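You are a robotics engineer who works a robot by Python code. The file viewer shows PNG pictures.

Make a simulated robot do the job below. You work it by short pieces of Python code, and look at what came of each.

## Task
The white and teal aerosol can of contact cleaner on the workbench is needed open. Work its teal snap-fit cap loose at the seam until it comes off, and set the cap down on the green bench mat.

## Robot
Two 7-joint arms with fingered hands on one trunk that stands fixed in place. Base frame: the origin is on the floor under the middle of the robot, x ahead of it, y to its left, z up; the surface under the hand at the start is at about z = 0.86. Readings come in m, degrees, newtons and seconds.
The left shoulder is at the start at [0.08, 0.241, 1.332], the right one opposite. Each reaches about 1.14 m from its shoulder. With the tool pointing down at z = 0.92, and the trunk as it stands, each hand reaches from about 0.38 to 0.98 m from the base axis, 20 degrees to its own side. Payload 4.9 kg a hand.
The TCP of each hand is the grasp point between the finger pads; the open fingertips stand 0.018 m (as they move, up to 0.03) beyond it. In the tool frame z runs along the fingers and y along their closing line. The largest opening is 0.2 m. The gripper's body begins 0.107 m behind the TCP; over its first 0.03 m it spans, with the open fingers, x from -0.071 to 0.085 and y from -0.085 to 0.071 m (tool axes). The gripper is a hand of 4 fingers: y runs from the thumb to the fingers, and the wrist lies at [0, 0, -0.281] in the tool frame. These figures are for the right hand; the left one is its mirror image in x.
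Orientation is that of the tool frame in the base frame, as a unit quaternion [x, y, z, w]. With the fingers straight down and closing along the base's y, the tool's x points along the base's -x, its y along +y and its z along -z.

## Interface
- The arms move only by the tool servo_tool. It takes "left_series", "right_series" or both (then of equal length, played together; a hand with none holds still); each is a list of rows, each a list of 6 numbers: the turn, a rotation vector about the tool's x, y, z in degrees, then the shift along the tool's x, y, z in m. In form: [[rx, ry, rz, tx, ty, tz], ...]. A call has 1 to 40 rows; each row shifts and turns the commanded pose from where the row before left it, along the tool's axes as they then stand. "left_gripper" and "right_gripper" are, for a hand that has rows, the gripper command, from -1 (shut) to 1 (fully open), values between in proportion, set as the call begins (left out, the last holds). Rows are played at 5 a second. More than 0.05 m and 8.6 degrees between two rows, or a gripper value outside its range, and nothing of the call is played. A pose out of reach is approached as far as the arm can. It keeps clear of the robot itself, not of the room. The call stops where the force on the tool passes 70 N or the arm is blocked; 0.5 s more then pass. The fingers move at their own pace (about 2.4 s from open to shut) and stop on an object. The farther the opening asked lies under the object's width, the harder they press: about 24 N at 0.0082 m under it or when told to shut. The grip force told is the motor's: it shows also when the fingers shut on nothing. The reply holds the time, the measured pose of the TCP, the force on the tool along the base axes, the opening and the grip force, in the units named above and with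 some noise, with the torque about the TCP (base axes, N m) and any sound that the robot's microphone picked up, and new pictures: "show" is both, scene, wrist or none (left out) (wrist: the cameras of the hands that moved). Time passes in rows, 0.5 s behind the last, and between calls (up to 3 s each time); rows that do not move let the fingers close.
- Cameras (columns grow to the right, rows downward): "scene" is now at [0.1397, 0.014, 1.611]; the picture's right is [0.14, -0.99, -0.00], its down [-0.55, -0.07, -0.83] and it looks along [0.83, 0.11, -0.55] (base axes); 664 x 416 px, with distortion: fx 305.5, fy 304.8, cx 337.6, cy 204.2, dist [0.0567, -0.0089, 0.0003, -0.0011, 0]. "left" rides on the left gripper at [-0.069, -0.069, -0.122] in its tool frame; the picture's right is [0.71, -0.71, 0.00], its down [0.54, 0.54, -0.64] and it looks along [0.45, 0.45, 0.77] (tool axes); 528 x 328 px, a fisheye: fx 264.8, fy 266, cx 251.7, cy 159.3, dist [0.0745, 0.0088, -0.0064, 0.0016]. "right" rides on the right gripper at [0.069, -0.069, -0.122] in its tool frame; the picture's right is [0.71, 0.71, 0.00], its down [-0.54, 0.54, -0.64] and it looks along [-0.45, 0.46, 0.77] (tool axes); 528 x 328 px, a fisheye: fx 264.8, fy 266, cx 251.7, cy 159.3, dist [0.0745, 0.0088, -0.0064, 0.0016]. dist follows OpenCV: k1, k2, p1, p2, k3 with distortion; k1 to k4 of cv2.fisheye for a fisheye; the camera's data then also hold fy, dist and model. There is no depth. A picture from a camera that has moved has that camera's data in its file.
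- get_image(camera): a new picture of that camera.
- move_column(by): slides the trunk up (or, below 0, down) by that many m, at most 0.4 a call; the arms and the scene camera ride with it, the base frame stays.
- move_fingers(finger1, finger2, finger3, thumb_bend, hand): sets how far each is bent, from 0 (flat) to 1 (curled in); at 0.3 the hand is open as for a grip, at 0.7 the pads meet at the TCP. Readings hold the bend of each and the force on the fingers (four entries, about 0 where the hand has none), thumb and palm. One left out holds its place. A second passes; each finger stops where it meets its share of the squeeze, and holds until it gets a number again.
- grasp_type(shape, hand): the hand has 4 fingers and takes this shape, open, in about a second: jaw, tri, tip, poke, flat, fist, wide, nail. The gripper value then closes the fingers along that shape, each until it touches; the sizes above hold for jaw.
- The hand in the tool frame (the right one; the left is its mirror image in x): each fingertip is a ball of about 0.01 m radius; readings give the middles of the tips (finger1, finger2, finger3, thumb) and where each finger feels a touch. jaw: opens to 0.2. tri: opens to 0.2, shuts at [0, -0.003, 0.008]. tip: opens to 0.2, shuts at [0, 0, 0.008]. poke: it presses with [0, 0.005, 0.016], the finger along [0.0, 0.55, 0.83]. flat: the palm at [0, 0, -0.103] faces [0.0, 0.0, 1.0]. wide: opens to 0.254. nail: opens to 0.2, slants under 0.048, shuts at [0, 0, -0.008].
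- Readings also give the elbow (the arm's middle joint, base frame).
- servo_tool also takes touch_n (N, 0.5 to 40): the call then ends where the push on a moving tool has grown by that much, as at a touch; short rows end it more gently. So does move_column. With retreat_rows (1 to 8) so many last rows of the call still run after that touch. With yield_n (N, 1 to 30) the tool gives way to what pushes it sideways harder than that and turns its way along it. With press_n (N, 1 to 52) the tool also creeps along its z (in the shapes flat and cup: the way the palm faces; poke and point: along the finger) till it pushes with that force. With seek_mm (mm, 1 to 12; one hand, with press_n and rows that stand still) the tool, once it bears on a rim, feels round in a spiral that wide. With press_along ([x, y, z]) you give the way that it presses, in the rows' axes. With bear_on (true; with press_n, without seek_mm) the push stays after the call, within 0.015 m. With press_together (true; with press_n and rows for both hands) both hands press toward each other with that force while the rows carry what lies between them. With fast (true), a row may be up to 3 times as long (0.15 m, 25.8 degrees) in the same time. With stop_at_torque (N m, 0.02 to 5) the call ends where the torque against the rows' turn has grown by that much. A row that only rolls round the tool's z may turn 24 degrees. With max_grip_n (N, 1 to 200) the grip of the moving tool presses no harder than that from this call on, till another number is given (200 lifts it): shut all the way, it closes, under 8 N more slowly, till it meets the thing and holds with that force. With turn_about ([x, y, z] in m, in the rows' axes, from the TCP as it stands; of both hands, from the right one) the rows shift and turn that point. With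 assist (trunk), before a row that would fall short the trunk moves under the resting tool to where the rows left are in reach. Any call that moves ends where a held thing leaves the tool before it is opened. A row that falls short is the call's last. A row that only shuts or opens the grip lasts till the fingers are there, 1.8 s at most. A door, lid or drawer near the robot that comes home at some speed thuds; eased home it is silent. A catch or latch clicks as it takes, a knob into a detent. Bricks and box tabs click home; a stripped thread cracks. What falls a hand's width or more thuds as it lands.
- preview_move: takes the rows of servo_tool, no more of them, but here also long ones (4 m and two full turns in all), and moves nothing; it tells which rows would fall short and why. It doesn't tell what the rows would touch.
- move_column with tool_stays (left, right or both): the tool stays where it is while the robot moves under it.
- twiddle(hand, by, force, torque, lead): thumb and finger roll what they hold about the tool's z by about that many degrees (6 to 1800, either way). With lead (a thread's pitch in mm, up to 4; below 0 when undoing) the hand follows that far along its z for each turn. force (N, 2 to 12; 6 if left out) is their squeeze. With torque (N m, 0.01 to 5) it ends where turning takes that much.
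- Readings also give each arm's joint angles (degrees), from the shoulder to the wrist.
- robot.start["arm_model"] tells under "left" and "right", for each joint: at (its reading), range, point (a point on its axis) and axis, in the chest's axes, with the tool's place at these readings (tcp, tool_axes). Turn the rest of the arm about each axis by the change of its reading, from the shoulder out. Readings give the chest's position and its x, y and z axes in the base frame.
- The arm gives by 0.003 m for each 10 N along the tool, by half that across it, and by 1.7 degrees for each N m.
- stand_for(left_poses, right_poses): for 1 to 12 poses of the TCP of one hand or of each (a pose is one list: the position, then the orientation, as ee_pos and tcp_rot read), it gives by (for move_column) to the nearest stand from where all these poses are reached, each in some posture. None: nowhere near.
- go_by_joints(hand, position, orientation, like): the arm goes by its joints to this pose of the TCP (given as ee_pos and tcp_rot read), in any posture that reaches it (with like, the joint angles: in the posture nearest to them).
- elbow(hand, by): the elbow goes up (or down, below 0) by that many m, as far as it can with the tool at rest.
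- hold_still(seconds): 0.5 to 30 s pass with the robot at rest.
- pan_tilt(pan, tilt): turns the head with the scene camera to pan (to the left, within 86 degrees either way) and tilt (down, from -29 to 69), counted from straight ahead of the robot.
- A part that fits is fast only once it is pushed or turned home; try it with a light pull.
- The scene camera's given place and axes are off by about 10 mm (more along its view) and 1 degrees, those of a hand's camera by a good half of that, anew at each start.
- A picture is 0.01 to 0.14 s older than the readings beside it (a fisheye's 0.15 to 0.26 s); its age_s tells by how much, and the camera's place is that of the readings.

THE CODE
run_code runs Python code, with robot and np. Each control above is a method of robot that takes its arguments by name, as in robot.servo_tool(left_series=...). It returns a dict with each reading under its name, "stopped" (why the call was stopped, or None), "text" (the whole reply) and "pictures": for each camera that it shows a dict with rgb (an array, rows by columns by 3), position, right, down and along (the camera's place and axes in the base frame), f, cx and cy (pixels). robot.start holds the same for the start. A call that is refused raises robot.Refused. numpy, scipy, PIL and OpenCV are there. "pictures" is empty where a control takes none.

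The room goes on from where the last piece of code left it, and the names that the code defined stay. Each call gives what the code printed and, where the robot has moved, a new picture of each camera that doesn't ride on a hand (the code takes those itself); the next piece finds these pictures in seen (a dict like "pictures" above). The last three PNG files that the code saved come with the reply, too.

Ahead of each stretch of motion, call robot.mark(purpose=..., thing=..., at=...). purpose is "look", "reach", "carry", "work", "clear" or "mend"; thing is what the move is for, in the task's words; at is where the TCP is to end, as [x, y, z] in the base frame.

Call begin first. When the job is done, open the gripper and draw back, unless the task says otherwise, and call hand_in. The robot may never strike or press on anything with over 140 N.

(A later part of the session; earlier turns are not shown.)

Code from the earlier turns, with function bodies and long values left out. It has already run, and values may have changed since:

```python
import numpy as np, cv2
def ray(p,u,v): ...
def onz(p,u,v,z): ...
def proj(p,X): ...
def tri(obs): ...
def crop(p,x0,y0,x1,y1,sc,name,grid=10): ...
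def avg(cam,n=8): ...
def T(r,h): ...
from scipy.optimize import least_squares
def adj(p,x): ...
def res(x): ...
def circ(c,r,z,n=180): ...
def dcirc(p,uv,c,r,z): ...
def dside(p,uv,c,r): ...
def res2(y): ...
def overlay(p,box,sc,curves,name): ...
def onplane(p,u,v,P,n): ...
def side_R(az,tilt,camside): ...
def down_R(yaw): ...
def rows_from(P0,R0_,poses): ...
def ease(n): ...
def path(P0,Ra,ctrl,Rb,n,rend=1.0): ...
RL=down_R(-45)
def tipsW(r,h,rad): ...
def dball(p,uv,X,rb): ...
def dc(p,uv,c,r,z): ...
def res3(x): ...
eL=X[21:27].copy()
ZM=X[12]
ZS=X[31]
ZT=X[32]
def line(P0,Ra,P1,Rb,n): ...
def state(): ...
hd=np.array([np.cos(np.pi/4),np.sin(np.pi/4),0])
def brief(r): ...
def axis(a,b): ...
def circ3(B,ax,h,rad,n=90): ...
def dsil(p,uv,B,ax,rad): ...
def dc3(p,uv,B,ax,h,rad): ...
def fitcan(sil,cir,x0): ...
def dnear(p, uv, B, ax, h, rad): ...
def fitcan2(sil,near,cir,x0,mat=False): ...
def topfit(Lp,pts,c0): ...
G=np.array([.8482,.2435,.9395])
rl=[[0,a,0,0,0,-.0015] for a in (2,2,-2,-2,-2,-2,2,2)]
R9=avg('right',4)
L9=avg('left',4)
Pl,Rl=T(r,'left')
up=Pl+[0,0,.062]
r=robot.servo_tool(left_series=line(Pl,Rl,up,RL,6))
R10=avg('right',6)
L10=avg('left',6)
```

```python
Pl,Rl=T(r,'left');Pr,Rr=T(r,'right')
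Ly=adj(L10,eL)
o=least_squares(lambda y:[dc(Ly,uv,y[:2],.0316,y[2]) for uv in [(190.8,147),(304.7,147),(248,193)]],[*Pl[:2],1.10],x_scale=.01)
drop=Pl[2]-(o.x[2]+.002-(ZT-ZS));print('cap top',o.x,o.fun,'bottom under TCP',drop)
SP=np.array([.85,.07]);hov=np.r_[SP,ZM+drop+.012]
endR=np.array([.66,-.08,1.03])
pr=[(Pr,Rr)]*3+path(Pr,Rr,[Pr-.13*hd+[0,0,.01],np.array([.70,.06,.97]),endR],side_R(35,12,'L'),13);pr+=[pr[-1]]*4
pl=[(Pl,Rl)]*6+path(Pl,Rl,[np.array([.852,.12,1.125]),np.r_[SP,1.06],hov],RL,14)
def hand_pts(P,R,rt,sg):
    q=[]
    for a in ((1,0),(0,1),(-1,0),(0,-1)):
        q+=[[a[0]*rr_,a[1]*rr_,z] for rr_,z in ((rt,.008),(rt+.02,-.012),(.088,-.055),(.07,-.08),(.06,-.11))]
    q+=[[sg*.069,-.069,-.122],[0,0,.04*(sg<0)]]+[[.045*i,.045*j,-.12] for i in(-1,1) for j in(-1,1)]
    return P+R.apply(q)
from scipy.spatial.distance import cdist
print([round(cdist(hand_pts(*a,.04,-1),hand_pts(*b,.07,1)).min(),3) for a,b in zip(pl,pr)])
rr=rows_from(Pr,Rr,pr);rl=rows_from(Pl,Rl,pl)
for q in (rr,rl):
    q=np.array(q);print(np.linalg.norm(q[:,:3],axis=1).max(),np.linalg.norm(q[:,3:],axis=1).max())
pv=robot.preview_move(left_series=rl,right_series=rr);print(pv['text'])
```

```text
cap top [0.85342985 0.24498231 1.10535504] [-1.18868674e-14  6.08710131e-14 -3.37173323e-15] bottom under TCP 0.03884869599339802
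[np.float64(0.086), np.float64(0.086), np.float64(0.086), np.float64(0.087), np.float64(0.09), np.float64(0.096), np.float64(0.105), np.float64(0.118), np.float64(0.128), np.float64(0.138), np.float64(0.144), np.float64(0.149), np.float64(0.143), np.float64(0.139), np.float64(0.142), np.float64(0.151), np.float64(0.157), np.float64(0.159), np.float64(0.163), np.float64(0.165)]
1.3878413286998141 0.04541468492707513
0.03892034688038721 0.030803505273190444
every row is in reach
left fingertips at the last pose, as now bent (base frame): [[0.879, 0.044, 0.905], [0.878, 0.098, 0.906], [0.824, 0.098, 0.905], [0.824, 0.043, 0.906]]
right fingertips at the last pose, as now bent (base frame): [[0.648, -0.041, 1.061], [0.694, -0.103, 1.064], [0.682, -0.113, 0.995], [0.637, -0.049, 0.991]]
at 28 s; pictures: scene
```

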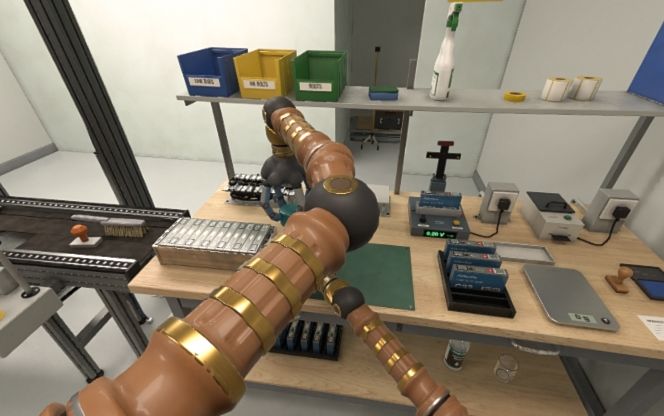

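```python
robot.mark(purpose='clear',thing='aerosol can, let go of its body',at=[float(v) for v in endR])
r=robot.servo_tool(right_series=[[0]*6],right_gripper=0.22);brief(r)
if r['right_gripper_width']>.117 and max(r['right_finger forces'])<.5:
    robot.mark(purpose='carry',thing='teal cap, to the green bench mat',at=[float(v) for v in hov])
    r=robot.servo_tool(left_series=rl[3:],right_series=rr[3:]);brief(r)
R11=avg('right',4);L11=avg('left',4)
crop(R11,0,0,528,328,2,'a.png',50);crop(L11,0,0,528,328,2,'b.png',50)
```

```text
t 29.8 stopped None
left ee_pos [0.8521, 0.2447, 1.1016]; tcp_rot [0.383, 0.924, 0.0, -0.003]; wrist_force [-0.5, 0.1, -0.2]; mean force [0.01, 0.0, -0.1]; wrist_torque [-0.01, 0.02, 0.0]; gripper_width 0.0622; grasp_force 23.6; finger forces [22.5, 21.6, 21.0, 0.0, 21.2, 0.0]; fingertips [[-0.039, -0.0015, 0.0083], [-0.0006, 0.0383, 0.0063], [0.0394, 0.0, 0.0088], [-0.0005, -0.0405, 0.0076]]; touch [[-0.0318, 0.0004, 0.0072], [0.0002, 0.0314, 0.0071], [0.0322, -0.0005, 0.0075], [-0.0007, -0.0347, 0.0079]]
right ee_pos [0.8478, 0.2429, 0.939]; tcp_rot [0.528, 0.531, 0.663, -0.001]; wrist_force [-0.3, -0.9, 1.3]; mean force [0.16, 0.22, -1.16]; wrist_torque [0.02, -0.02, -0.01]; gripper_width 0.122; grasp_force 0.1; finger forces [0.1, 0.1, 0.0, 0.0, 0.0, 0.1]; fingertips [[0.0711, -0.0003, 0.0077], [-0.0005, 0.0707, 0.0071], [-0.0695, 0.0009, 0.008], [-0.0004, -0.071, 0.0078]]
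t 34.4 stopped None
left ee_pos [0.8505, 0.0744, 0.9131]; tcp_rot [0.382, 0.924, 0.0, 0.003]; wrist_force [0.6, 0.4, -0.9]; wrist_torque [0.0, -0.01, -0.02]; gripper_width 0.0626; grasp_force 23.7; finger forces [21.6, 22.4, 22.0, 0.0, 21.4, 0.0]; fingertips [[-0.0391, -0.0005, 0.008], [-0.0006, 0.0383, 0.0063], [0.0394, 0.0, 0.0088], [-0.0005, -0.0405, 0.0076]]; touch [[-0.0319, -0.0001, 0.0074], [-0.0003, 0.0313, 0.0072], [0.032, -0.0004, 0.0084], [0.0001, -0.0327, 0.0071]]
right ee_pos [0.6586, -0.0816, 1.0307]; tcp_rot [0.594, 0.502, 0.626, 0.057]; wrist_force [1.0, 0.1, -0.1]; wrist_torque [0.03, 0.01, -0.01]; gripper_width 0.1223; grasp_force 0.0; finger forces [0.0, 0.0, 0.0, 0.0, 0.1, 0.0]; fingertips [[0.0711, -0.0003, 0.0077], [-0.0005, 0.0707, 0.0071], [-0.0713, 0.0002, 0.0072], [-0.0004, -0.071, 0.0078]]
at 34 s; pictures: scene, a.png, b.png
```

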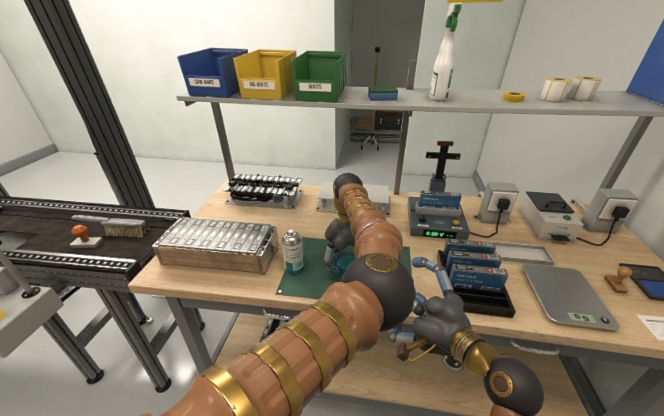

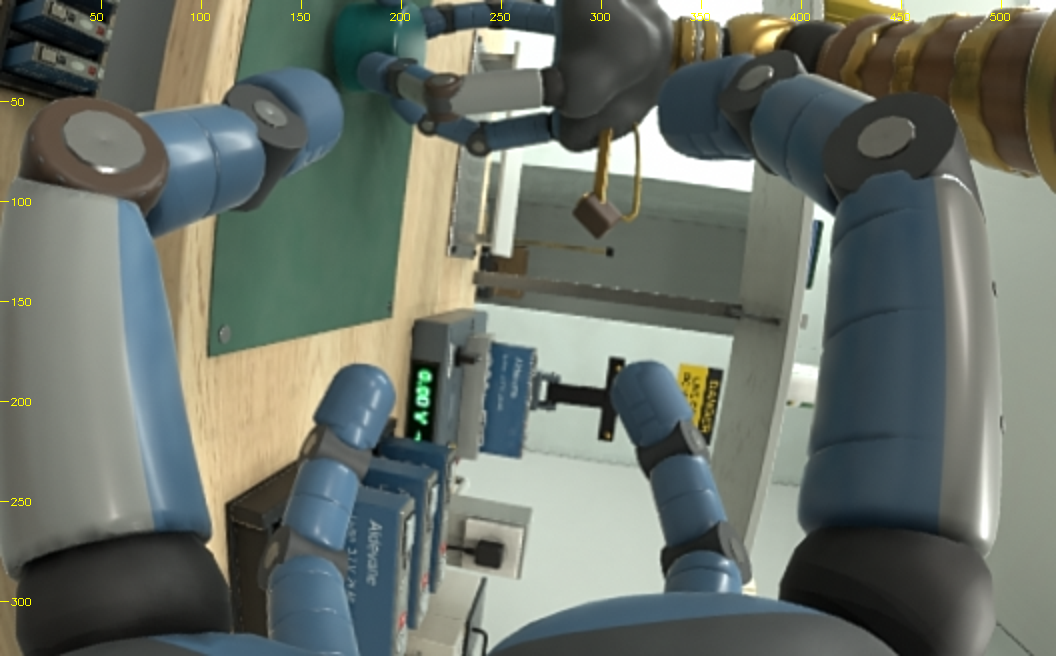

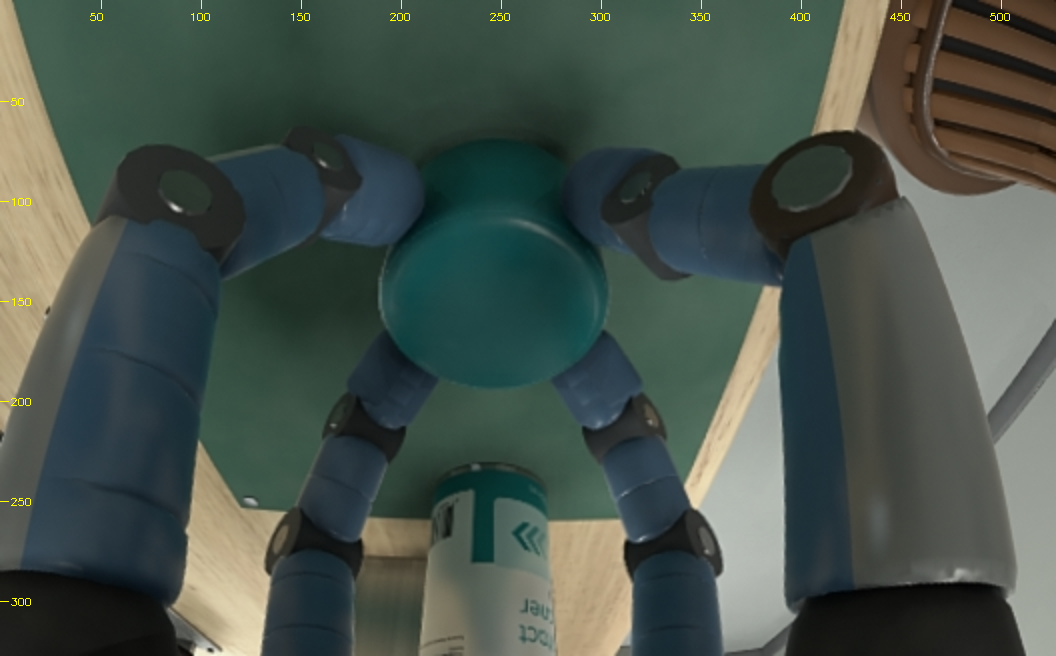

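```python
robot.mark(purpose='carry',thing='teal cap, set it down on the green bench mat',at=[.85,.073,float(ZM+drop)])
r=robot.servo_tool(left_series=[[0,0,0,0,0,.003]]*6,touch_n=3);brief(r)
```

```text
t 36.0 stopped stopped in row 5 (left hand): the force on the tool changed by as much as was asked; the commanded pose now lies on the row's line, as far along as the tool got
left ee_pos [0.8522, 0.0714, 0.904]; tcp_rot [0.382, 0.924, 0.001, 0.002]; wrist_force [-0.5, -0.5, 0.2]; wrist_torque [0.03, -0.01, 0.01]; gripper_width 0.0625; grasp_force 24.3; finger forces [21.5, 22.5, 22.2, 0.0, 21.9, 0.0]; fingertips [[-0.0391, -0.0005, 0.008], [-0.0006, 0.0383, 0.0063], [0.0394, 0.0, 0.0088], [-0.0005, -0.0405, 0.0076]]; touch [[-0.0322, -0.0002, 0.0082], [0.0005, 0.0314, 0.0067], [0.0324, -0.0001, 0.0074], [-0.0001, -0.0329, 0.0072]]
right ee_pos [0.6586, -0.0816, 1.0307]; tcp_rot [0.594, 0.502, 0.626, 0.057]; wrist_force [0.2, 1.2, -0.1]; wrist_torque [-0.02, -0.03, 0.02]; gripper_width 0.1223; grasp_force 0.1; finger forces [0.1, 0.0, 0.0, 0.1, 0.0, 0.0]; fingertips [[0.0711, -0.0003, 0.0077], [-0.0005, 0.0707, 0.0071], [-0.0713, 0.0002, 0.0072], [-0.0004, -0.071, 0.0078]]
at 36 s; pictures: scene
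```

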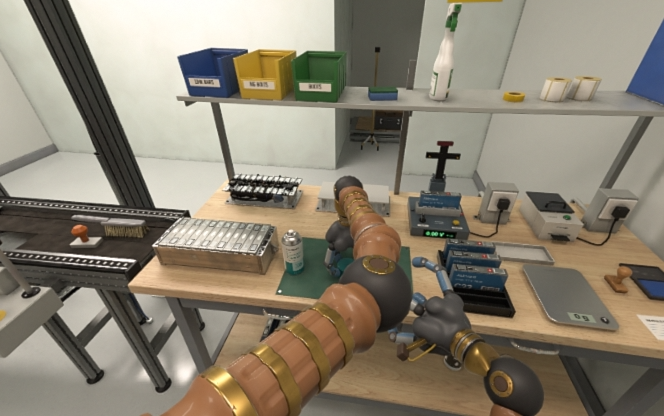

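```python
Pl,Rl=T(r,'left')
endL=np.array([.79,.13,1.17])
rl=rows_from(Pl,Rl,path(Pl,Rl,[Pl+[0,0,.15],endL],RL,11))
print(robot.preview_move(left_series=rl)['text'])
robot.mark(purpose='clear',thing='teal cap on the green bench mat',at=[float(v) for v in endL])
r=robot.servo_tool(left_series=[[0]*6],left_gripper=0.15);brief(r)
if r['left_gripper_width']>.10:
    r=robot.servo_tool(left_series=rl,left_gripper=0.6);brief(r)
S12=avg('scene',6);L12=avg('left',6);R12=avg('right',4)
crop(L12,0,0,528,328,2,'a.png',50);crop(S12,220,170,440,320,5,'b.png',20);crop(R12,0,0,528,328,2,'c.png',50)
```

```text
every row is in reach
left fingertips at the last pose, as now bent (base frame): [[0.816, 0.104, 1.161], [0.816, 0.158, 1.161], [0.761, 0.159, 1.16], [0.761, 0.103, 1.161]]
t 37.5 stopped None
left ee_pos [0.8524, 0.0714, 0.9037]; tcp_rot [0.382, 0.924, 0.0, 0.003]; wrist_force [0.2, 0.7, 0.5]; mean force [-0.14, -0.09, 0.98]; wrist_torque [0.0, -0.03, -0.04]; gripper_width 0.1143; grasp_force 0.0; finger forces [0.0, 0.0, 0.0, 0.1, 0.1, 0.1]; fingertips [[-0.0673, -0.0009, 0.0076], [-0.0002, 0.0666, 0.0085], [0.0674, -0.0012, 0.0078], [-0.0006, -0.0669, 0.0084]]
right ee_pos [0.6585, -0.0816, 1.0307]; tcp_rot [0.594, 0.502, 0.626, 0.057]; wrist_force [-0.2, -0.5, 0.2]; mean force [-0.08, -0.04, 0.17]; wrist_torque [0.03, -0.02, 0.0]; gripper_width 0.1223; grasp_force 0.1; finger forces [0.1, 0.1, 0.0, 0.0, 0.1, 0.0]; fingertips [[0.0711, -0.0003, 0.0077], [-0.0005, 0.0707, 0.0071], [-0.0713, 0.0002, 0.0072], [-0.0004, -0.071, 0.0078]]
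t 40.1 stopped None
left ee_pos [0.7914, 0.1319, 1.1696]; tcp_rot [0.383, 0.924, -0.002, 0.003]; wrist_force [0.1, -0.5, 0.2]; wrist_torque [0.02, 0.01, -0.01]; gripper_width 0.1589; grasp_force 0.0; finger forces [0.1, 0.0, 0.0, 0.0, 0.1, 0.0]; fingertips [[-0.0895, 0.0, 0.0093], [0.0006, 0.0903, 0.0081], [0.0898, -0.0004, 0.0073], [-0.0001, -0.0893, 0.008]]
right ee_pos [0.6585, -0.0815, 1.0307]; tcp_rot [0.594, 0.502, 0.626, 0.057]; wrist_force [0.6, -0.2, -0.4]; wrist_torque [0.03, -0.01, -0.02]; gripper_width 0.1223; grasp_force 0.1; finger forces [0.0, 0.0, 0.0, 0.1, 0.0, 0.0]; fingertips [[0.0711, -0.0003, 0.0077], [-0.0005, 0.0707, 0.0071], [-0.0713, 0.0002, 0.0072], [-0.0004, -0.071, 0.0078]]
at 40 s; pictures: scene, a.png, b.png, c.png
```

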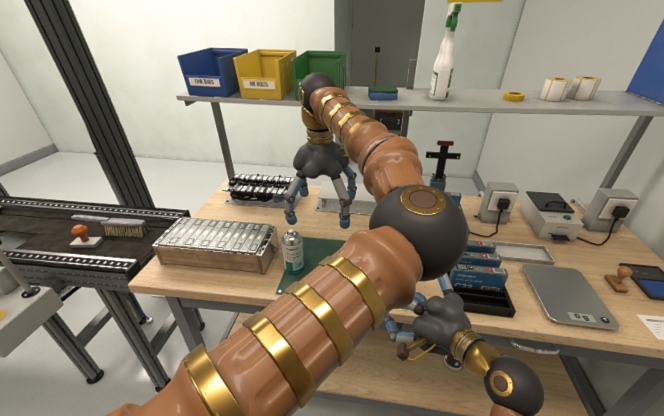

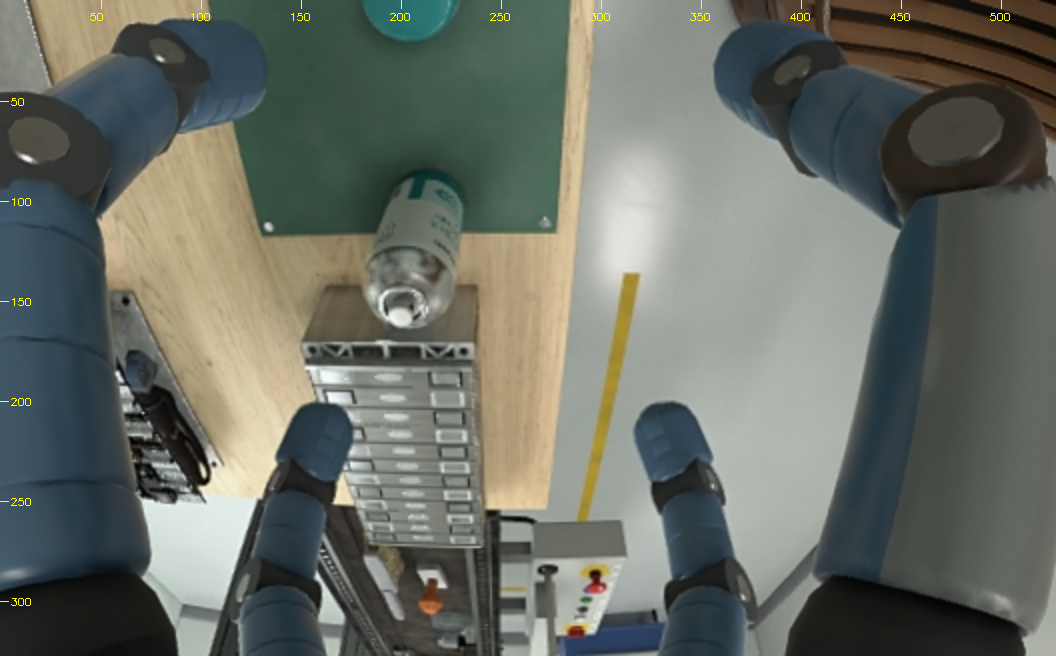

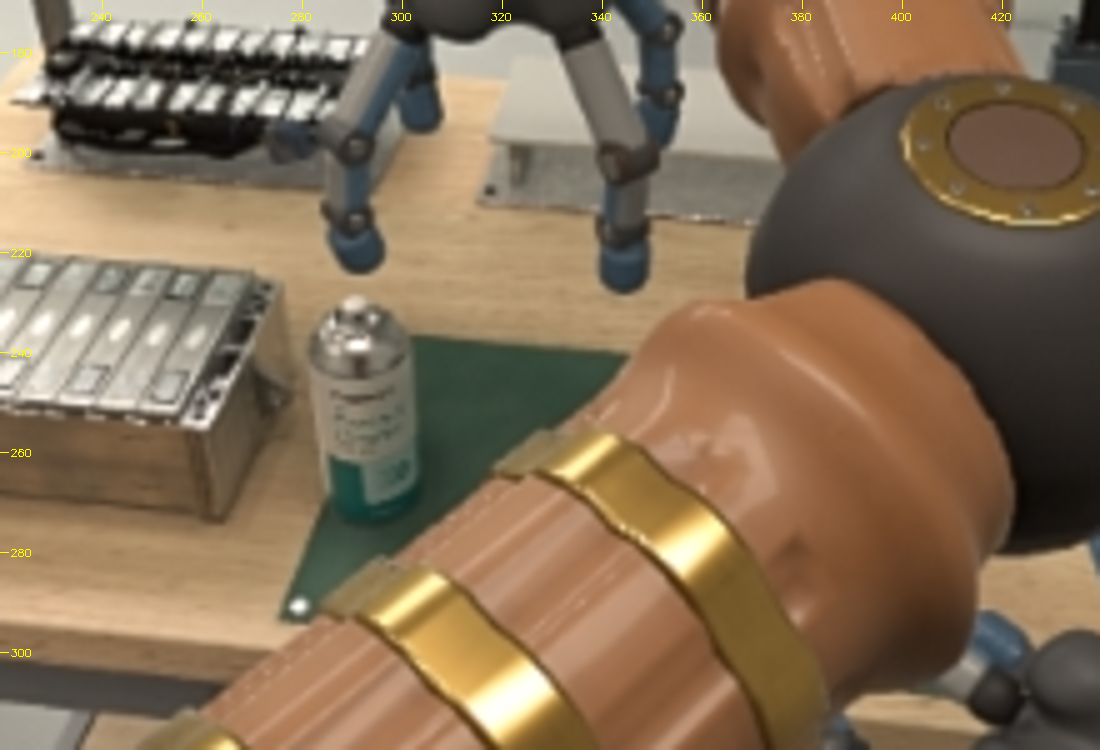

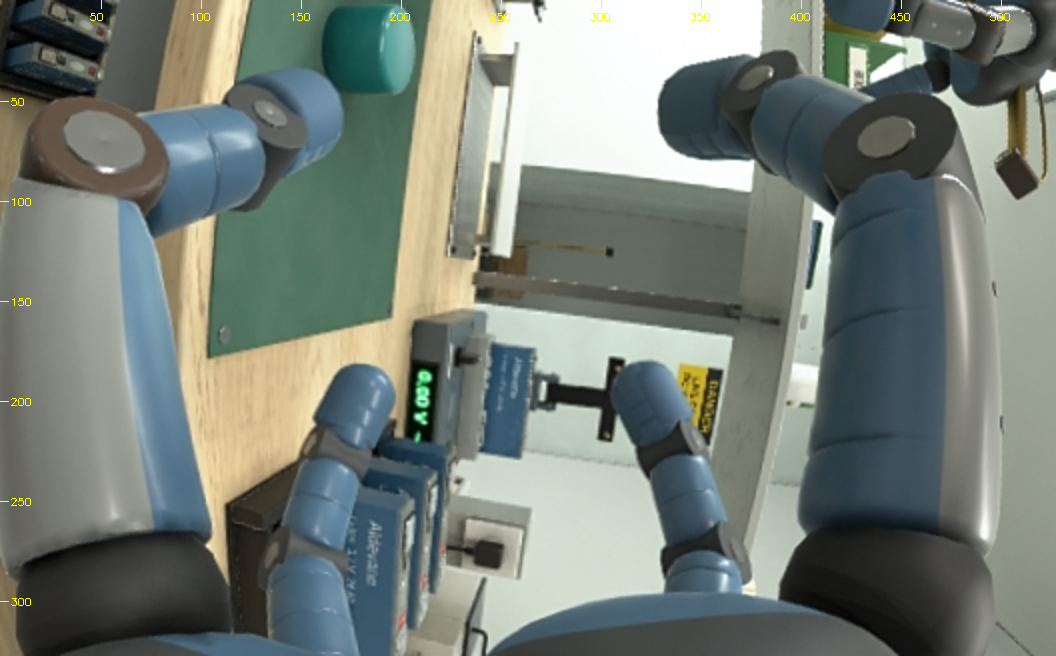

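Request:
hand_in()

```text
Handed in.
```

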